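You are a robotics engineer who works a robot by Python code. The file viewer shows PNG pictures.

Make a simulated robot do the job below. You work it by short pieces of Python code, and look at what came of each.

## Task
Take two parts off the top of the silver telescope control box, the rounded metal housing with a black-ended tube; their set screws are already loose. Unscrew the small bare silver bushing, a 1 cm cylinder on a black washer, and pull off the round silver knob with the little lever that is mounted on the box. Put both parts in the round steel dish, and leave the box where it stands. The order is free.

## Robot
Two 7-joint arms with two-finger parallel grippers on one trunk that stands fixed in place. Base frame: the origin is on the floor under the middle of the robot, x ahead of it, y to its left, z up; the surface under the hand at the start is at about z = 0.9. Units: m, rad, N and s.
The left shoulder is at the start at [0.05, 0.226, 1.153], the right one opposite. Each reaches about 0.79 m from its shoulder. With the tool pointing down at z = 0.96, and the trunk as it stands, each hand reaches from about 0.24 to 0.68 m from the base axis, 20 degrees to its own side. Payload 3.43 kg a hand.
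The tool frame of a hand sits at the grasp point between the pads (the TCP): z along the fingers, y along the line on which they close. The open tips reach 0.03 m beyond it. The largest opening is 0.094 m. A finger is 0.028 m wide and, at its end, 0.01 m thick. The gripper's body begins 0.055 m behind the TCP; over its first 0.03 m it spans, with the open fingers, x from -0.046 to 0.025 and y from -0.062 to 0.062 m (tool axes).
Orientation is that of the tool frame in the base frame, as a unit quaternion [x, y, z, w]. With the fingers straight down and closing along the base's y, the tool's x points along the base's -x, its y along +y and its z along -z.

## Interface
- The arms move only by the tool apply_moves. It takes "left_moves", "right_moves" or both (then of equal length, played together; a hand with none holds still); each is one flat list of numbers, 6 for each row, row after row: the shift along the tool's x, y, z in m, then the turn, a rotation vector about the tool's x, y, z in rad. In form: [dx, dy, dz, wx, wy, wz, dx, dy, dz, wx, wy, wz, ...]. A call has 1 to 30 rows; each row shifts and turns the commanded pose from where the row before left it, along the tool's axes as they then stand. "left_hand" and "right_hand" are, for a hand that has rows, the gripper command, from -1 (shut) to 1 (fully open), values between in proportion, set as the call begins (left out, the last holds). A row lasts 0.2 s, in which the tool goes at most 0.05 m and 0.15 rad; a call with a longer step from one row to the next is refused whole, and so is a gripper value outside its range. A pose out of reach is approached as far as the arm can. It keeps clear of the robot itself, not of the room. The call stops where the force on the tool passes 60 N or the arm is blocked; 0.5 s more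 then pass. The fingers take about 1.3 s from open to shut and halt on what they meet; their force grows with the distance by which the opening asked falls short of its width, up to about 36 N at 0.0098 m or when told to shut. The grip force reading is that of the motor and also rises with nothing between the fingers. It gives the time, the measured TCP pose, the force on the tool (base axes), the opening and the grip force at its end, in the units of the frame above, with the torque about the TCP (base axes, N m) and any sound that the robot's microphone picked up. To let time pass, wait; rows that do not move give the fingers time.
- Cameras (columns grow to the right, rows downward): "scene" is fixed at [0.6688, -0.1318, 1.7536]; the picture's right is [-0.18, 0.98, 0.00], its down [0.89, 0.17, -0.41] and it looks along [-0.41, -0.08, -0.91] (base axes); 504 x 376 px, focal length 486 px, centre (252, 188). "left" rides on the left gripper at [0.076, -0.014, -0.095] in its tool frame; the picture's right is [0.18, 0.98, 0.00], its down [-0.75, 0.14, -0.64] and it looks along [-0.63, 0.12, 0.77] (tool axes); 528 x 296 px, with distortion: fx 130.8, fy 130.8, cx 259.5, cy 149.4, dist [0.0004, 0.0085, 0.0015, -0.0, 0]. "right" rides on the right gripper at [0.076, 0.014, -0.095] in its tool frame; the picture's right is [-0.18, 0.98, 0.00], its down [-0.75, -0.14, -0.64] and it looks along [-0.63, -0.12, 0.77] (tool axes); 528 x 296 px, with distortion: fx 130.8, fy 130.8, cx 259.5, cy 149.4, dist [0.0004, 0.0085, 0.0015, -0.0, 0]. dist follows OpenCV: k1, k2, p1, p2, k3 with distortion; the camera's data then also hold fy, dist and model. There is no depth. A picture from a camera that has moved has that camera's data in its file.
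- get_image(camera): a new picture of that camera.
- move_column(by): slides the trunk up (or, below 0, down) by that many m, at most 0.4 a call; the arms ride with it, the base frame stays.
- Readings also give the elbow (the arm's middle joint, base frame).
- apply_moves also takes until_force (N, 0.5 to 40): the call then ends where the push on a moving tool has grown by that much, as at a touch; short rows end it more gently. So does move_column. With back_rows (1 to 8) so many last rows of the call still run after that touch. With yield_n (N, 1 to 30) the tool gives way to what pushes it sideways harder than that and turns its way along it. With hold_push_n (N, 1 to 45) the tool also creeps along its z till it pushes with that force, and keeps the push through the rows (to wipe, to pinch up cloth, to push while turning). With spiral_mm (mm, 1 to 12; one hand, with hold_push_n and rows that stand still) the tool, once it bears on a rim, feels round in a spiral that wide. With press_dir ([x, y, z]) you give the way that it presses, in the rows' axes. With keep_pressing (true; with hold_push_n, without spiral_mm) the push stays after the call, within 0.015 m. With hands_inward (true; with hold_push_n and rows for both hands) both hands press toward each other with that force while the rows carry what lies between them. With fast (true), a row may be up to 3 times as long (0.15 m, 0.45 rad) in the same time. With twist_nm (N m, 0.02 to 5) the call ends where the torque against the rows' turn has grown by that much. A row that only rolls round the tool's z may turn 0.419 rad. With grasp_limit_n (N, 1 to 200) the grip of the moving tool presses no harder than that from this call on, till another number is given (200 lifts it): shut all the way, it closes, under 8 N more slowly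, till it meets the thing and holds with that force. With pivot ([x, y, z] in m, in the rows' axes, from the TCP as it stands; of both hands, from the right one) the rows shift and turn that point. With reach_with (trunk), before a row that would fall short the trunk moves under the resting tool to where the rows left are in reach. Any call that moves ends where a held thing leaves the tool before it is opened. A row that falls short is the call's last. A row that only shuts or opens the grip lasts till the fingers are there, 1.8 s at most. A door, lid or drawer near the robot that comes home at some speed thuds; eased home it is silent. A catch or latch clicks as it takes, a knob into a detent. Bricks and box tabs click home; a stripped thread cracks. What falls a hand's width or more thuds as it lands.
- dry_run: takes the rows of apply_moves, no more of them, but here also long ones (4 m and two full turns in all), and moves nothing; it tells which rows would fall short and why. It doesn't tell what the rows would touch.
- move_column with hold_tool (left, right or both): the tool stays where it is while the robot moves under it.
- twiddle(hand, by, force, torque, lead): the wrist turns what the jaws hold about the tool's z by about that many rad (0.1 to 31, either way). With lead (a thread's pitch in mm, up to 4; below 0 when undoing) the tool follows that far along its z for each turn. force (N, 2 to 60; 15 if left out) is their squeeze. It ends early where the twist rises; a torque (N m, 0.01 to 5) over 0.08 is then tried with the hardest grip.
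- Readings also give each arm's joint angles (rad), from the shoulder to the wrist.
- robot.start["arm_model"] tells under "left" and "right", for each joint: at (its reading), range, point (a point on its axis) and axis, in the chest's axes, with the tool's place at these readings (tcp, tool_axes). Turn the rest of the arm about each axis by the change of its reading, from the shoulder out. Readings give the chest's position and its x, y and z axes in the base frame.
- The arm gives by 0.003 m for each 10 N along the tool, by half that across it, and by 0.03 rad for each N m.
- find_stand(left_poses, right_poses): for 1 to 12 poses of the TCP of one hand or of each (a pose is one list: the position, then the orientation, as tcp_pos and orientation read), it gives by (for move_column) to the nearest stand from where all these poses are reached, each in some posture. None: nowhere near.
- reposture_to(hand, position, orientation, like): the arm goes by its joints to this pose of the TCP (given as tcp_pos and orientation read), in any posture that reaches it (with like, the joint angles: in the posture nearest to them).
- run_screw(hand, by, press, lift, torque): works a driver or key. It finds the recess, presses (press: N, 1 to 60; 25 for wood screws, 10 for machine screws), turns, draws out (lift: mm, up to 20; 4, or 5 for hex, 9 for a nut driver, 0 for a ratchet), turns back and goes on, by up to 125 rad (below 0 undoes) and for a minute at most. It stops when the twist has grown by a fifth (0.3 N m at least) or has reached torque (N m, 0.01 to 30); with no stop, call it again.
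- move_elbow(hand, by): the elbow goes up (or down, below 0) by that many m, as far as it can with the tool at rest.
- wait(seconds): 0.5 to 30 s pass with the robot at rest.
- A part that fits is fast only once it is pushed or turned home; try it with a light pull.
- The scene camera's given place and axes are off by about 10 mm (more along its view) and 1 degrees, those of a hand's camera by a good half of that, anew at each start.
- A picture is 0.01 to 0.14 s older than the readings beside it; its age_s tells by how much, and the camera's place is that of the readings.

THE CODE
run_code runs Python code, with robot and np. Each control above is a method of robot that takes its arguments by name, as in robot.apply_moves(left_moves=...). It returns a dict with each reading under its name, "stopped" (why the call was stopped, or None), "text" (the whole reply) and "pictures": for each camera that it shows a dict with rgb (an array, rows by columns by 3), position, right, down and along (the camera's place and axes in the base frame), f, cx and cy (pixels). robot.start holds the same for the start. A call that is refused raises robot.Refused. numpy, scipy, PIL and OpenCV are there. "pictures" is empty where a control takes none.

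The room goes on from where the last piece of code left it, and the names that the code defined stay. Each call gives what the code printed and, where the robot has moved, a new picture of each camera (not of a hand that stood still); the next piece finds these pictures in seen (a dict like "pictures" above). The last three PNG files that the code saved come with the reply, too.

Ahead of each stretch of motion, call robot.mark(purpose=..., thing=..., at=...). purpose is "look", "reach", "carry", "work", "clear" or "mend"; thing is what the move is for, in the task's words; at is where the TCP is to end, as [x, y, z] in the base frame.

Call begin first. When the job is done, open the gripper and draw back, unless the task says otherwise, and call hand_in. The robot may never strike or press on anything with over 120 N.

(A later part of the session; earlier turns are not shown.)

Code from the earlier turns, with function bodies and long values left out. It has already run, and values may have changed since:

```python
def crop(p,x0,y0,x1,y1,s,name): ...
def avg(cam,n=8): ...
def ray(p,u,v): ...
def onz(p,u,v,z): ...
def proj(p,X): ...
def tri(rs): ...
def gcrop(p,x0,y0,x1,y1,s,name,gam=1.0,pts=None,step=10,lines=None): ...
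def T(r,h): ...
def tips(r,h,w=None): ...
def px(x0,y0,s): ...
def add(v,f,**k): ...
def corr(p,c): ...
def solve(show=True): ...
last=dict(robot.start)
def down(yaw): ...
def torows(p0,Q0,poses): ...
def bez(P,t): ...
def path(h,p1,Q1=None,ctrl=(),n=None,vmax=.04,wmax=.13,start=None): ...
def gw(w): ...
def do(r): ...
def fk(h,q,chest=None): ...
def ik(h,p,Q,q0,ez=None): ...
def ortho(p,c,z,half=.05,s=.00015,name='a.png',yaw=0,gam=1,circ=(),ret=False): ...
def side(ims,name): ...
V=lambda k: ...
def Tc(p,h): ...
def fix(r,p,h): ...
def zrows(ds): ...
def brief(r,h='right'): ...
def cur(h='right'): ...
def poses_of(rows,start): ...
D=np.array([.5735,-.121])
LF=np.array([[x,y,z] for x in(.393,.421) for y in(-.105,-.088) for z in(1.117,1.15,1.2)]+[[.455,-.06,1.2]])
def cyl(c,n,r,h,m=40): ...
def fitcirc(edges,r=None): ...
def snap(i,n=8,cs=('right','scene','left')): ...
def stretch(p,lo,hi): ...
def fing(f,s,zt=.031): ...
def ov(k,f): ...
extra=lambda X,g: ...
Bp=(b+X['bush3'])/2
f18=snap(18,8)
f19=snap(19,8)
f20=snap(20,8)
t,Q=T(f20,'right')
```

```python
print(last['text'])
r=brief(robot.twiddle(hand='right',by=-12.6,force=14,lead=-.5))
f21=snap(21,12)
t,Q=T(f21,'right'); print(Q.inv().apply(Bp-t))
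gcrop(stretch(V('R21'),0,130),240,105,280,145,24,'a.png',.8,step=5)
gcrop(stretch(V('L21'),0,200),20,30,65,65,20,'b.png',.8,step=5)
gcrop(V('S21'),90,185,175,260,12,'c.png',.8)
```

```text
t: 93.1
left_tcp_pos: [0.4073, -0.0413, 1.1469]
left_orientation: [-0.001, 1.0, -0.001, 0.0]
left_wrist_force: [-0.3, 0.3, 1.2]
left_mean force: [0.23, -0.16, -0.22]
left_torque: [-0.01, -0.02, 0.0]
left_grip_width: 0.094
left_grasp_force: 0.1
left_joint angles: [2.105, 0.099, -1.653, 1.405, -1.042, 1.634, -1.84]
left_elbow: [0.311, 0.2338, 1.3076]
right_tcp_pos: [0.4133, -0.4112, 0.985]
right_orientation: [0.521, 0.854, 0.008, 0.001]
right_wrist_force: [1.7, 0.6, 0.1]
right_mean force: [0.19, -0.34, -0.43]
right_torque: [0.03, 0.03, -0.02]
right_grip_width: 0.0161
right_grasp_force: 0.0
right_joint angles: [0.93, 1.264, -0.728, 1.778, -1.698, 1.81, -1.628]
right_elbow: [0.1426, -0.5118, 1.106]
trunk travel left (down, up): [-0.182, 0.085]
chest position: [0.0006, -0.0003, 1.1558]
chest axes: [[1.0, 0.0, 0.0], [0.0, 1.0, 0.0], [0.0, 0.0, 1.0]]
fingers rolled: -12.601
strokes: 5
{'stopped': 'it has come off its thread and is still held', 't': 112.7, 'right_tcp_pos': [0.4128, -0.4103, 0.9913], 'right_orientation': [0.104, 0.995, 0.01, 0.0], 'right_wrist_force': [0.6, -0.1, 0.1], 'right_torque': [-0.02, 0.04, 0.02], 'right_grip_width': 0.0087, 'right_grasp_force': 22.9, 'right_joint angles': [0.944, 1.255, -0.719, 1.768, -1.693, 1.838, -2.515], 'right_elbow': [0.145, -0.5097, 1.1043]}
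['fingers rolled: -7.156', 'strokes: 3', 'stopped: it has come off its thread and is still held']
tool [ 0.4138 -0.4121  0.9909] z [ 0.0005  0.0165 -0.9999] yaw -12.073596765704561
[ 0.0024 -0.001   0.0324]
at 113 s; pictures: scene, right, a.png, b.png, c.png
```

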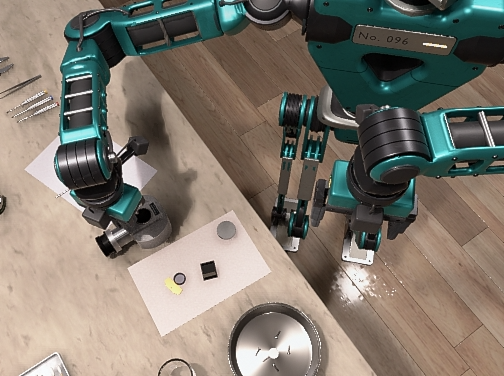

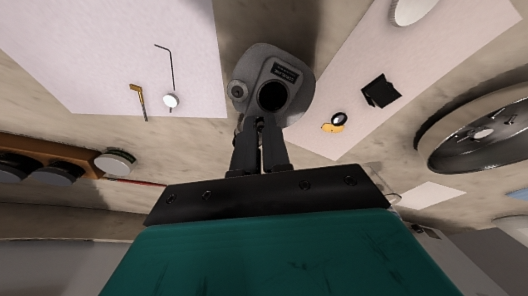

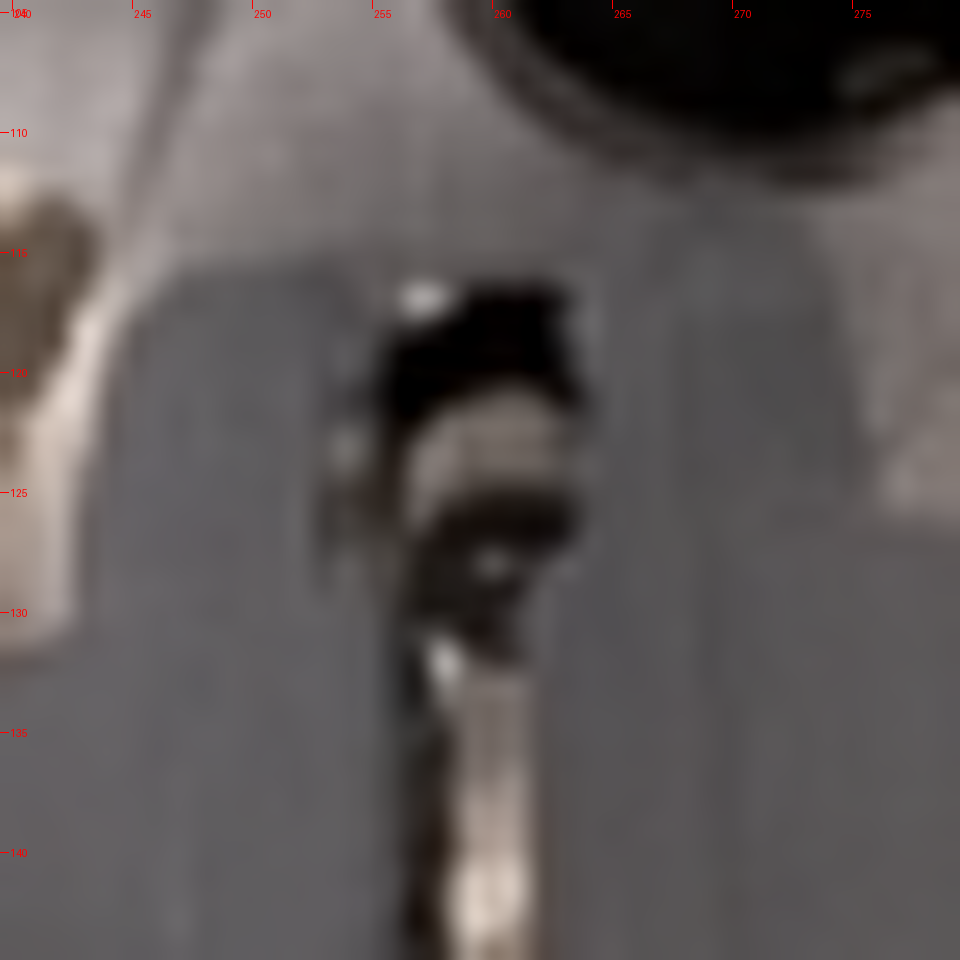

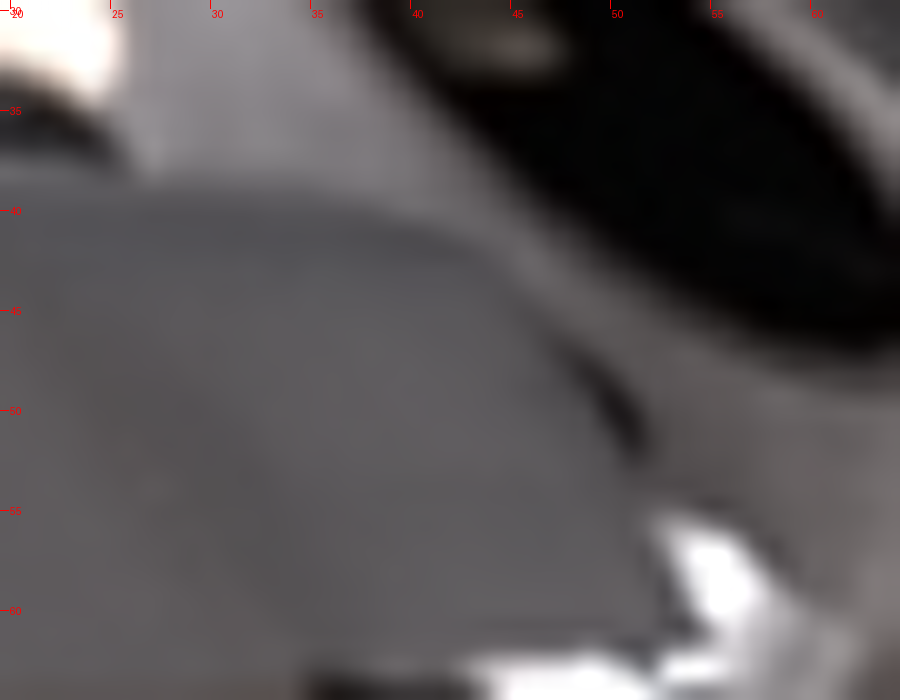

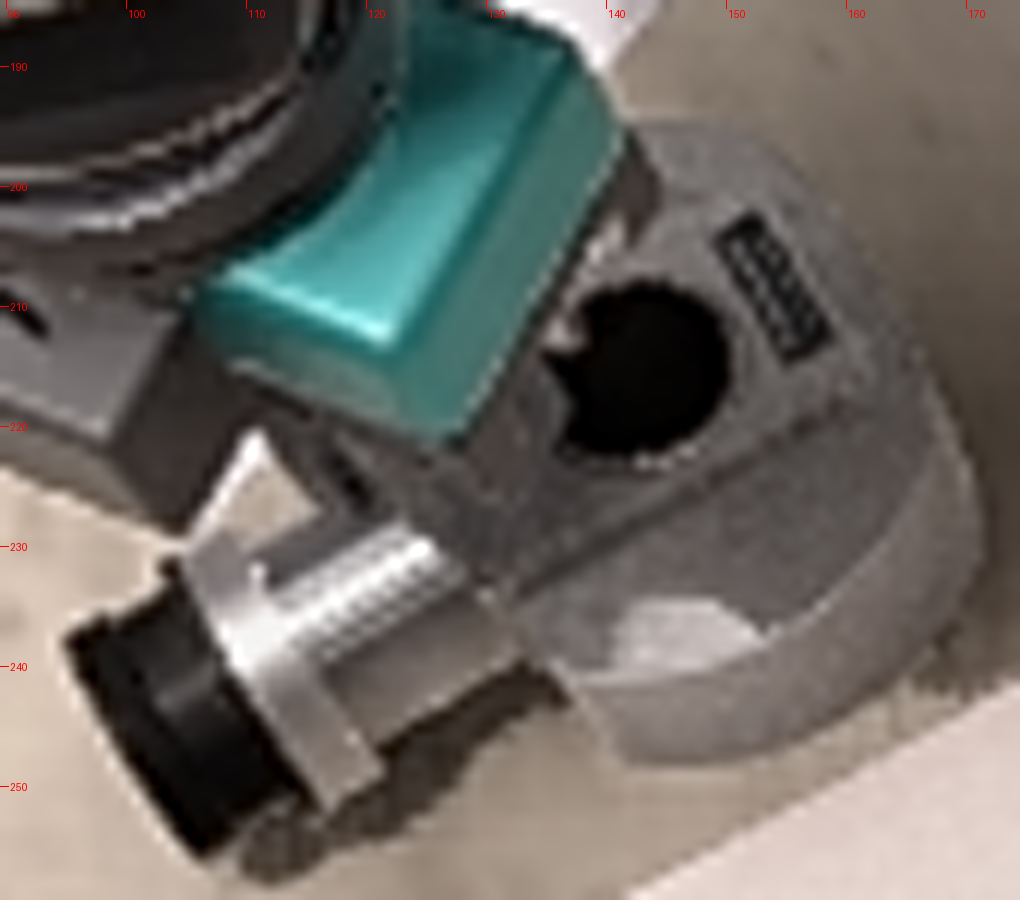

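```python
c0=cur(); poses=[(c0[0]+[0,0,dz],c0[1]) for dz in(.003,.009)]
up=torows(*c0,poses); c1=poses[-1]
D2=np.array([.5475,-.143])
rows=up+path('right',[*D2,.960],down(-88),ctrl=[[c1[0][0]+.01,c1[0][1],1.02],[.54,-.35,1.0],[*D2,1.035]],start=c1,vmax=.036,wmax=.14)
mn=1
for p,Q in poses_of(rows,c0):
    H=p+Q.apply([[.076,.014,-.095],[.11,.02,-.12],[.1,.04,-.11],[.1,-.005,-.11],[.09,.014,-.135]])
    dd=np.min(np.linalg.norm(H[:,None]-LF[None],axis=2)); mn=min(mn,dd); print(p,round(np.linalg.norm(p[:2]-D),3),round(dd,3))
d=robot.dry_run(right_moves=rows+zrows([15]))['text']; print(d)
if d.startswith('every') and mn>.04:
    robot.mark(purpose='carry',thing='small bare silver bushing',at=[.5475,-.143,.946])
    r=brief(robot.apply_moves(right_moves=rows))
    f22=snap(22,10)
    gcrop(V('R22'),200,70,320,175,8,'a.png',.8,lines=[proj(V('R22'),c) for c in [fing(dict(f22,right_grip_width=.014),s,f22['right_tcp_pos'][2]-.912)[:5] for s in(1,-1)]])
    gcrop(V('S22'),90,185,175,260,12,'b.png',1.2)
```

```text
[ 0.4138 -0.4121  0.9939] 0.332 0.258
[ 0.4138 -0.4121  0.9999] 0.332 0.258
[ 0.4228 -0.4084  1.0057] 0.324 0.248
[ 0.4379 -0.3978  1.0086] 0.308 0.227
[ 0.4556 -0.3809  1.0101] 0.285 0.2
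[ 0.4739 -0.3585  1.011 ] 0.258 0.17
[ 0.4914 -0.3315  1.0113] 0.226 0.135
[ 0.5071 -0.3011  1.0112] 0.192 0.107
[ 0.5203 -0.269   1.0103] 0.157 0.083
[ 0.5307 -0.2366  1.0081] 0.123 0.074
[ 0.5385 -0.2056  1.0041] 0.092 0.077
[ 0.5436 -0.178   0.9971] 0.064 0.093
[ 0.5464 -0.1564  0.986 ] 0.045 0.111
[ 0.5474 -0.1451  0.9714] 0.036 0.126
[ 0.5475 -0.143   0.96  ] 0.034 0.135
every row is in reach
{'stopped': None, 't': 116.2, 'right_tcp_pos': [0.5468, -0.1406, 0.9587], 'right_orientation': [0.694, 0.72, 0.001, 0.002], 'right_wrist_force': [0.3, -0.3, -0.5], 'right_torque': [0.0, 0.0, 0.0], 'right_grip_width': 0.0087, 'right_grasp_force': 24.1, 'right_joint angles': [1.386, 0.44, -1.279, 1.288, -1.798, 1.721, -0.803], 'right_elbow': [0.3292, -0.3376, 1.1078], "right joints allow a turn about the tool's z of": [3.84, -2.094]}
["right joints allow a turn about the tool's z of: [3.84, -2.094]"]
tool [ 0.5475 -0.1416  0.9593] z [ 0.0048 -0.0001 -1.    ] yaw -87.86002917761603
at 116 s; pictures: scene, right, a.png, b.png
```

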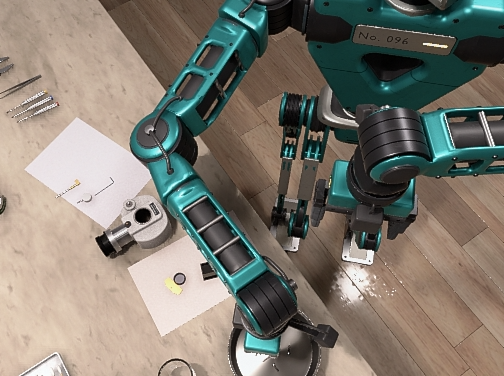

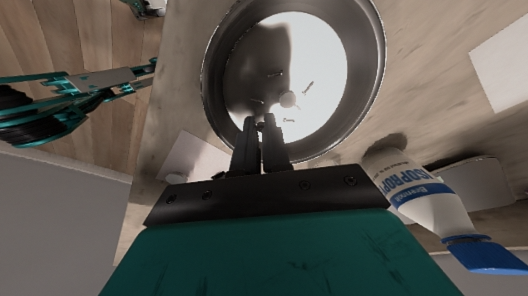

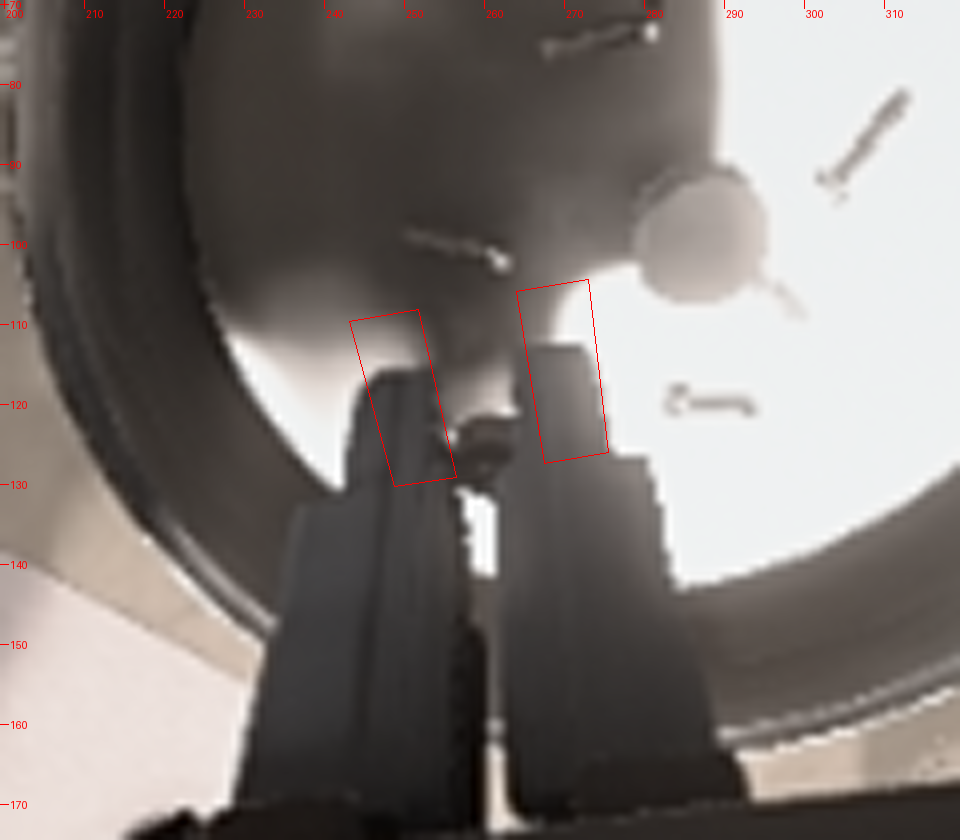

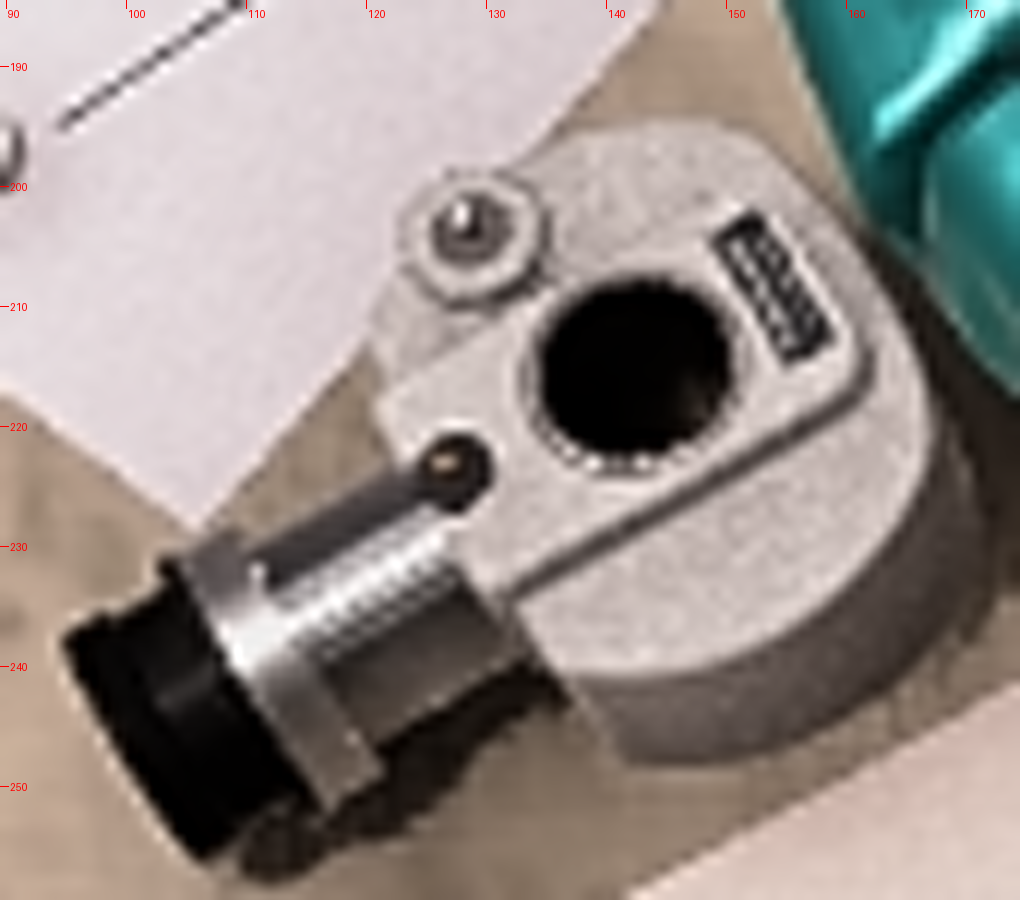

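```python
r=brief(robot.apply_moves(right_moves=[-.0007,0,.004,0,0,0, -.0005,0,.0035,0,0,0]+zrows([2.5,1.5,1,1,1,1,1,1,1,1]),until_force=2.5))
f23=snap(23,6,('right',))
gcrop(V('R23'),220,85,310,165,10,'a.png',.8)
```

```text
{'stopped': "stopped in row 11 (right hand): the force on the tool changed by as much as was asked; the commanded pose now lies on the row's line, as far along as the tool got", 't': 118.8, 'right_tcp_pos': [0.5459, -0.1427, 0.9454], 'right_orientation': [0.693, 0.721, 0.001, 0.002], 'right_wrist_force': [0.1, -0.5, -0.2], 'right_torque': [0.01, -0.02, -0.01], 'right_grip_width': 0.0087, 'right_grasp_force': 23.3, 'right_joint angles': [1.365, 0.442, -1.29, 1.283, -1.81, 1.696, -0.81], 'right_elbow': [0.3301, -0.3387, 1.1011], "right joints allow a turn about the tool's z of": [3.84, -2.094]}
["right joints allow a turn about the tool's z of: [3.84, -2.094]", "stopped in row 11 (right hand): the force on the tool changed by as much as was asked; the commanded pose now lies on the row's line, as far along as the tool got"]
tool [ 0.5467 -0.1442  0.9457] z [ 0.003  -0.0006 -1.    ] yaw -87.70550694677011
at 119 s; pictures: scene, right, a.png
```

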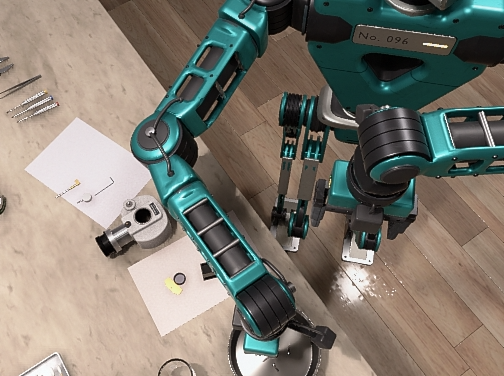

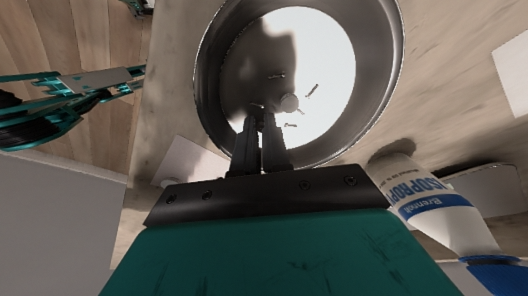

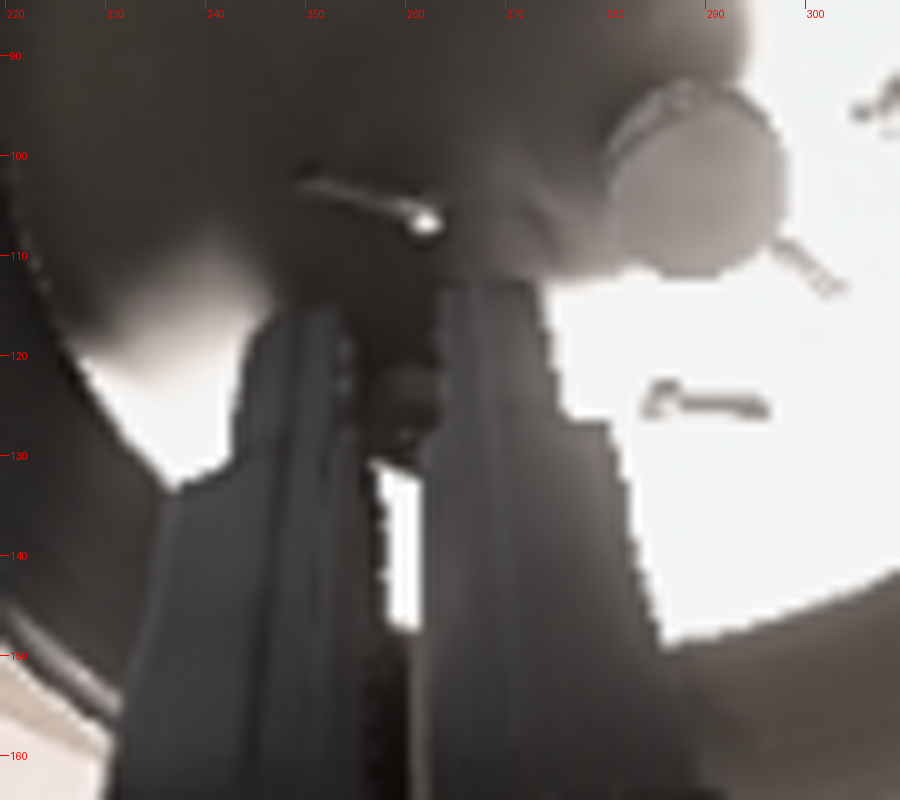

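```python
robot.mark(purpose='clear',thing='small bare silver bushing',at=[.51,-.26,1.07])
r=brief(robot.apply_moves(right_moves=zrows([0,0,0,-4,-12,-20]),right_hand=gw(.016)))
c0=cur()
r=brief(robot.apply_moves(right_moves=path('right',[.51,-.26,1.07],ctrl=[c0[0]+[0,0,.07]],start=c0,vmax=.035),right_hand=1))
f24=snap(24,10)
gcrop(V('S24'),220,295,330,376,9,'a.png',1)
gcrop(V('R24'),200,0,360,100,7,'b.png',1)
gcrop(V('L24'),0,0,270,180,4,'c.png',1)
```

```text
{'stopped': None, 't': 120.7, 'right_tcp_pos': [0.5474, -0.1424, 0.983], 'right_orientation': [0.693, 0.721, 0.001, 0.002], 'right_wrist_force': [-0.1, 0.1, -0.4], 'right_torque': [0.0, 0.01, 0.01], 'right_grip_width': 0.0159, 'right_grasp_force': 0.1, 'right_joint angles': [1.426, 0.436, -1.265, 1.279, -1.773, 1.761, -0.805], 'right_elbow': [0.3296, -0.3351, 1.121], "right joints allow a turn about the tool's z of": [3.84, -2.094]}
["right joints allow a turn about the tool's z of: [3.84, -2.094]"]
{'stopped': None, 't': 122.6, 'right_tcp_pos': [0.5064, -0.2593, 1.0703], 'right_orientation': [0.693, 0.721, 0.0, 0.002], 'right_wrist_force': [0.3, -0.2, -0.1], 'right_torque': [-0.02, 0.03, 0.03], 'right_grip_width': 0.0935, 'right_grasp_force': 0.0, 'right_joint angles': [1.676, 0.785, -1.382, 1.473, -1.524, 1.838, -0.909], 'right_elbow': [0.276, -0.4224, 1.1797], "right joints allow a turn about the tool's z of": [3.84, -2.094]}
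["right joints allow a turn about the tool's z of: [3.84, -2.094]"]
tool [ 0.5077 -0.2605  1.0691] z [ 0.0061 -0.0022 -1.    ] yaw -87.8741831778799
at 123 s; pictures: scene, right, a.png, b.png, c.png
```

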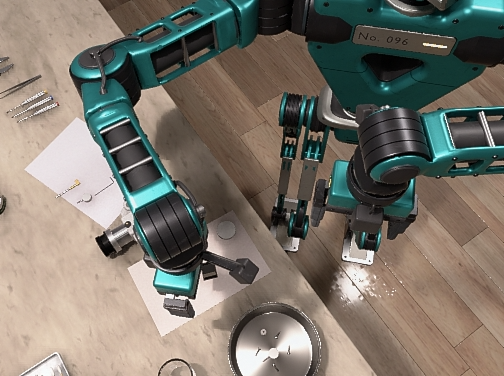

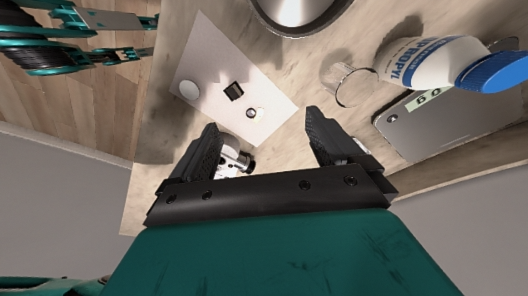

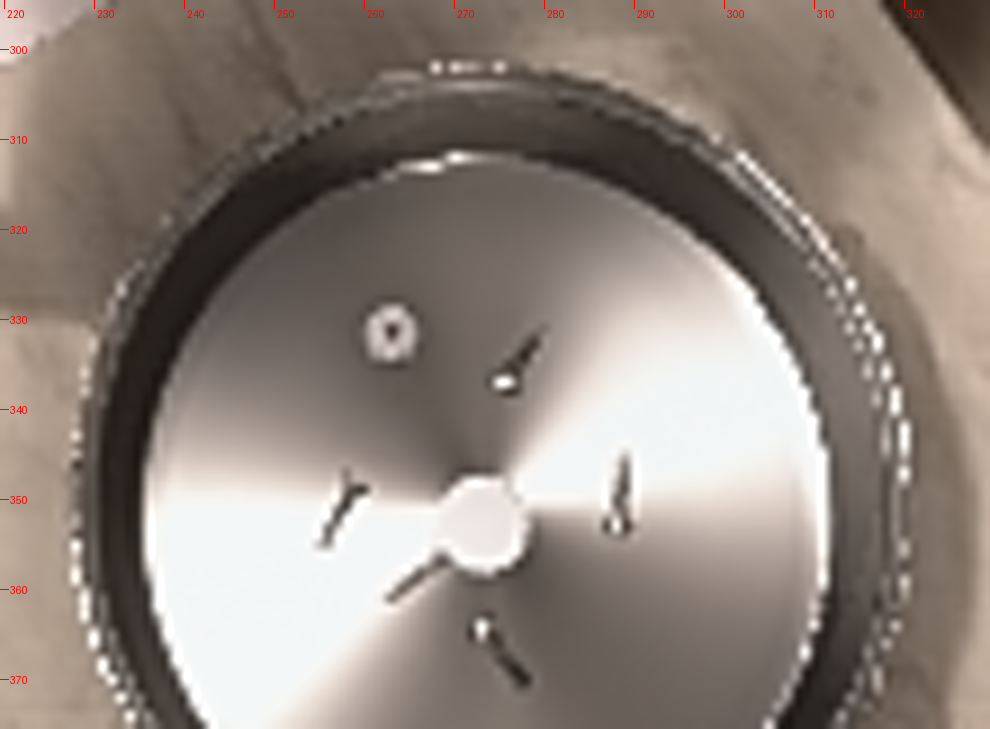

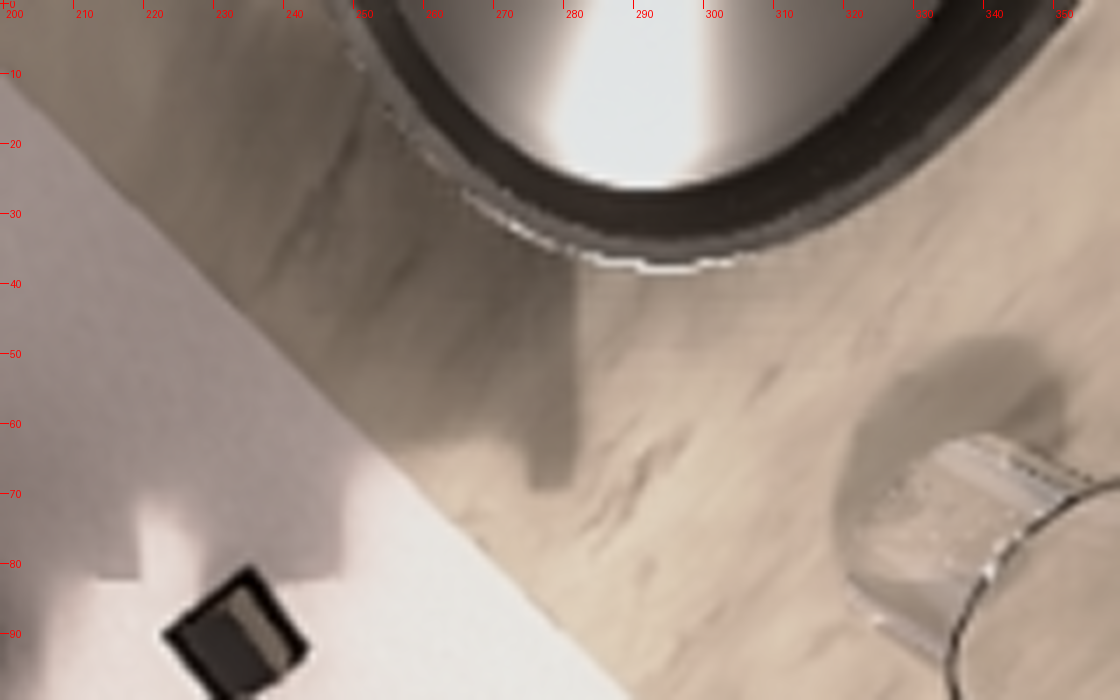

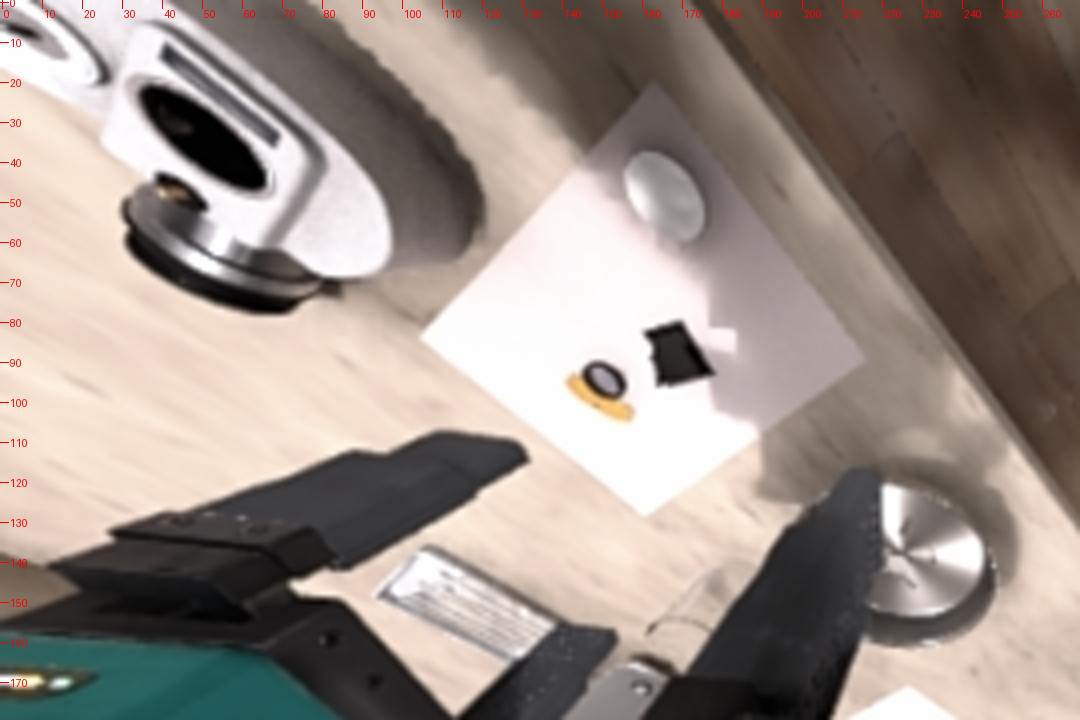

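Request:
hand_in()

```text
Handed in.
```

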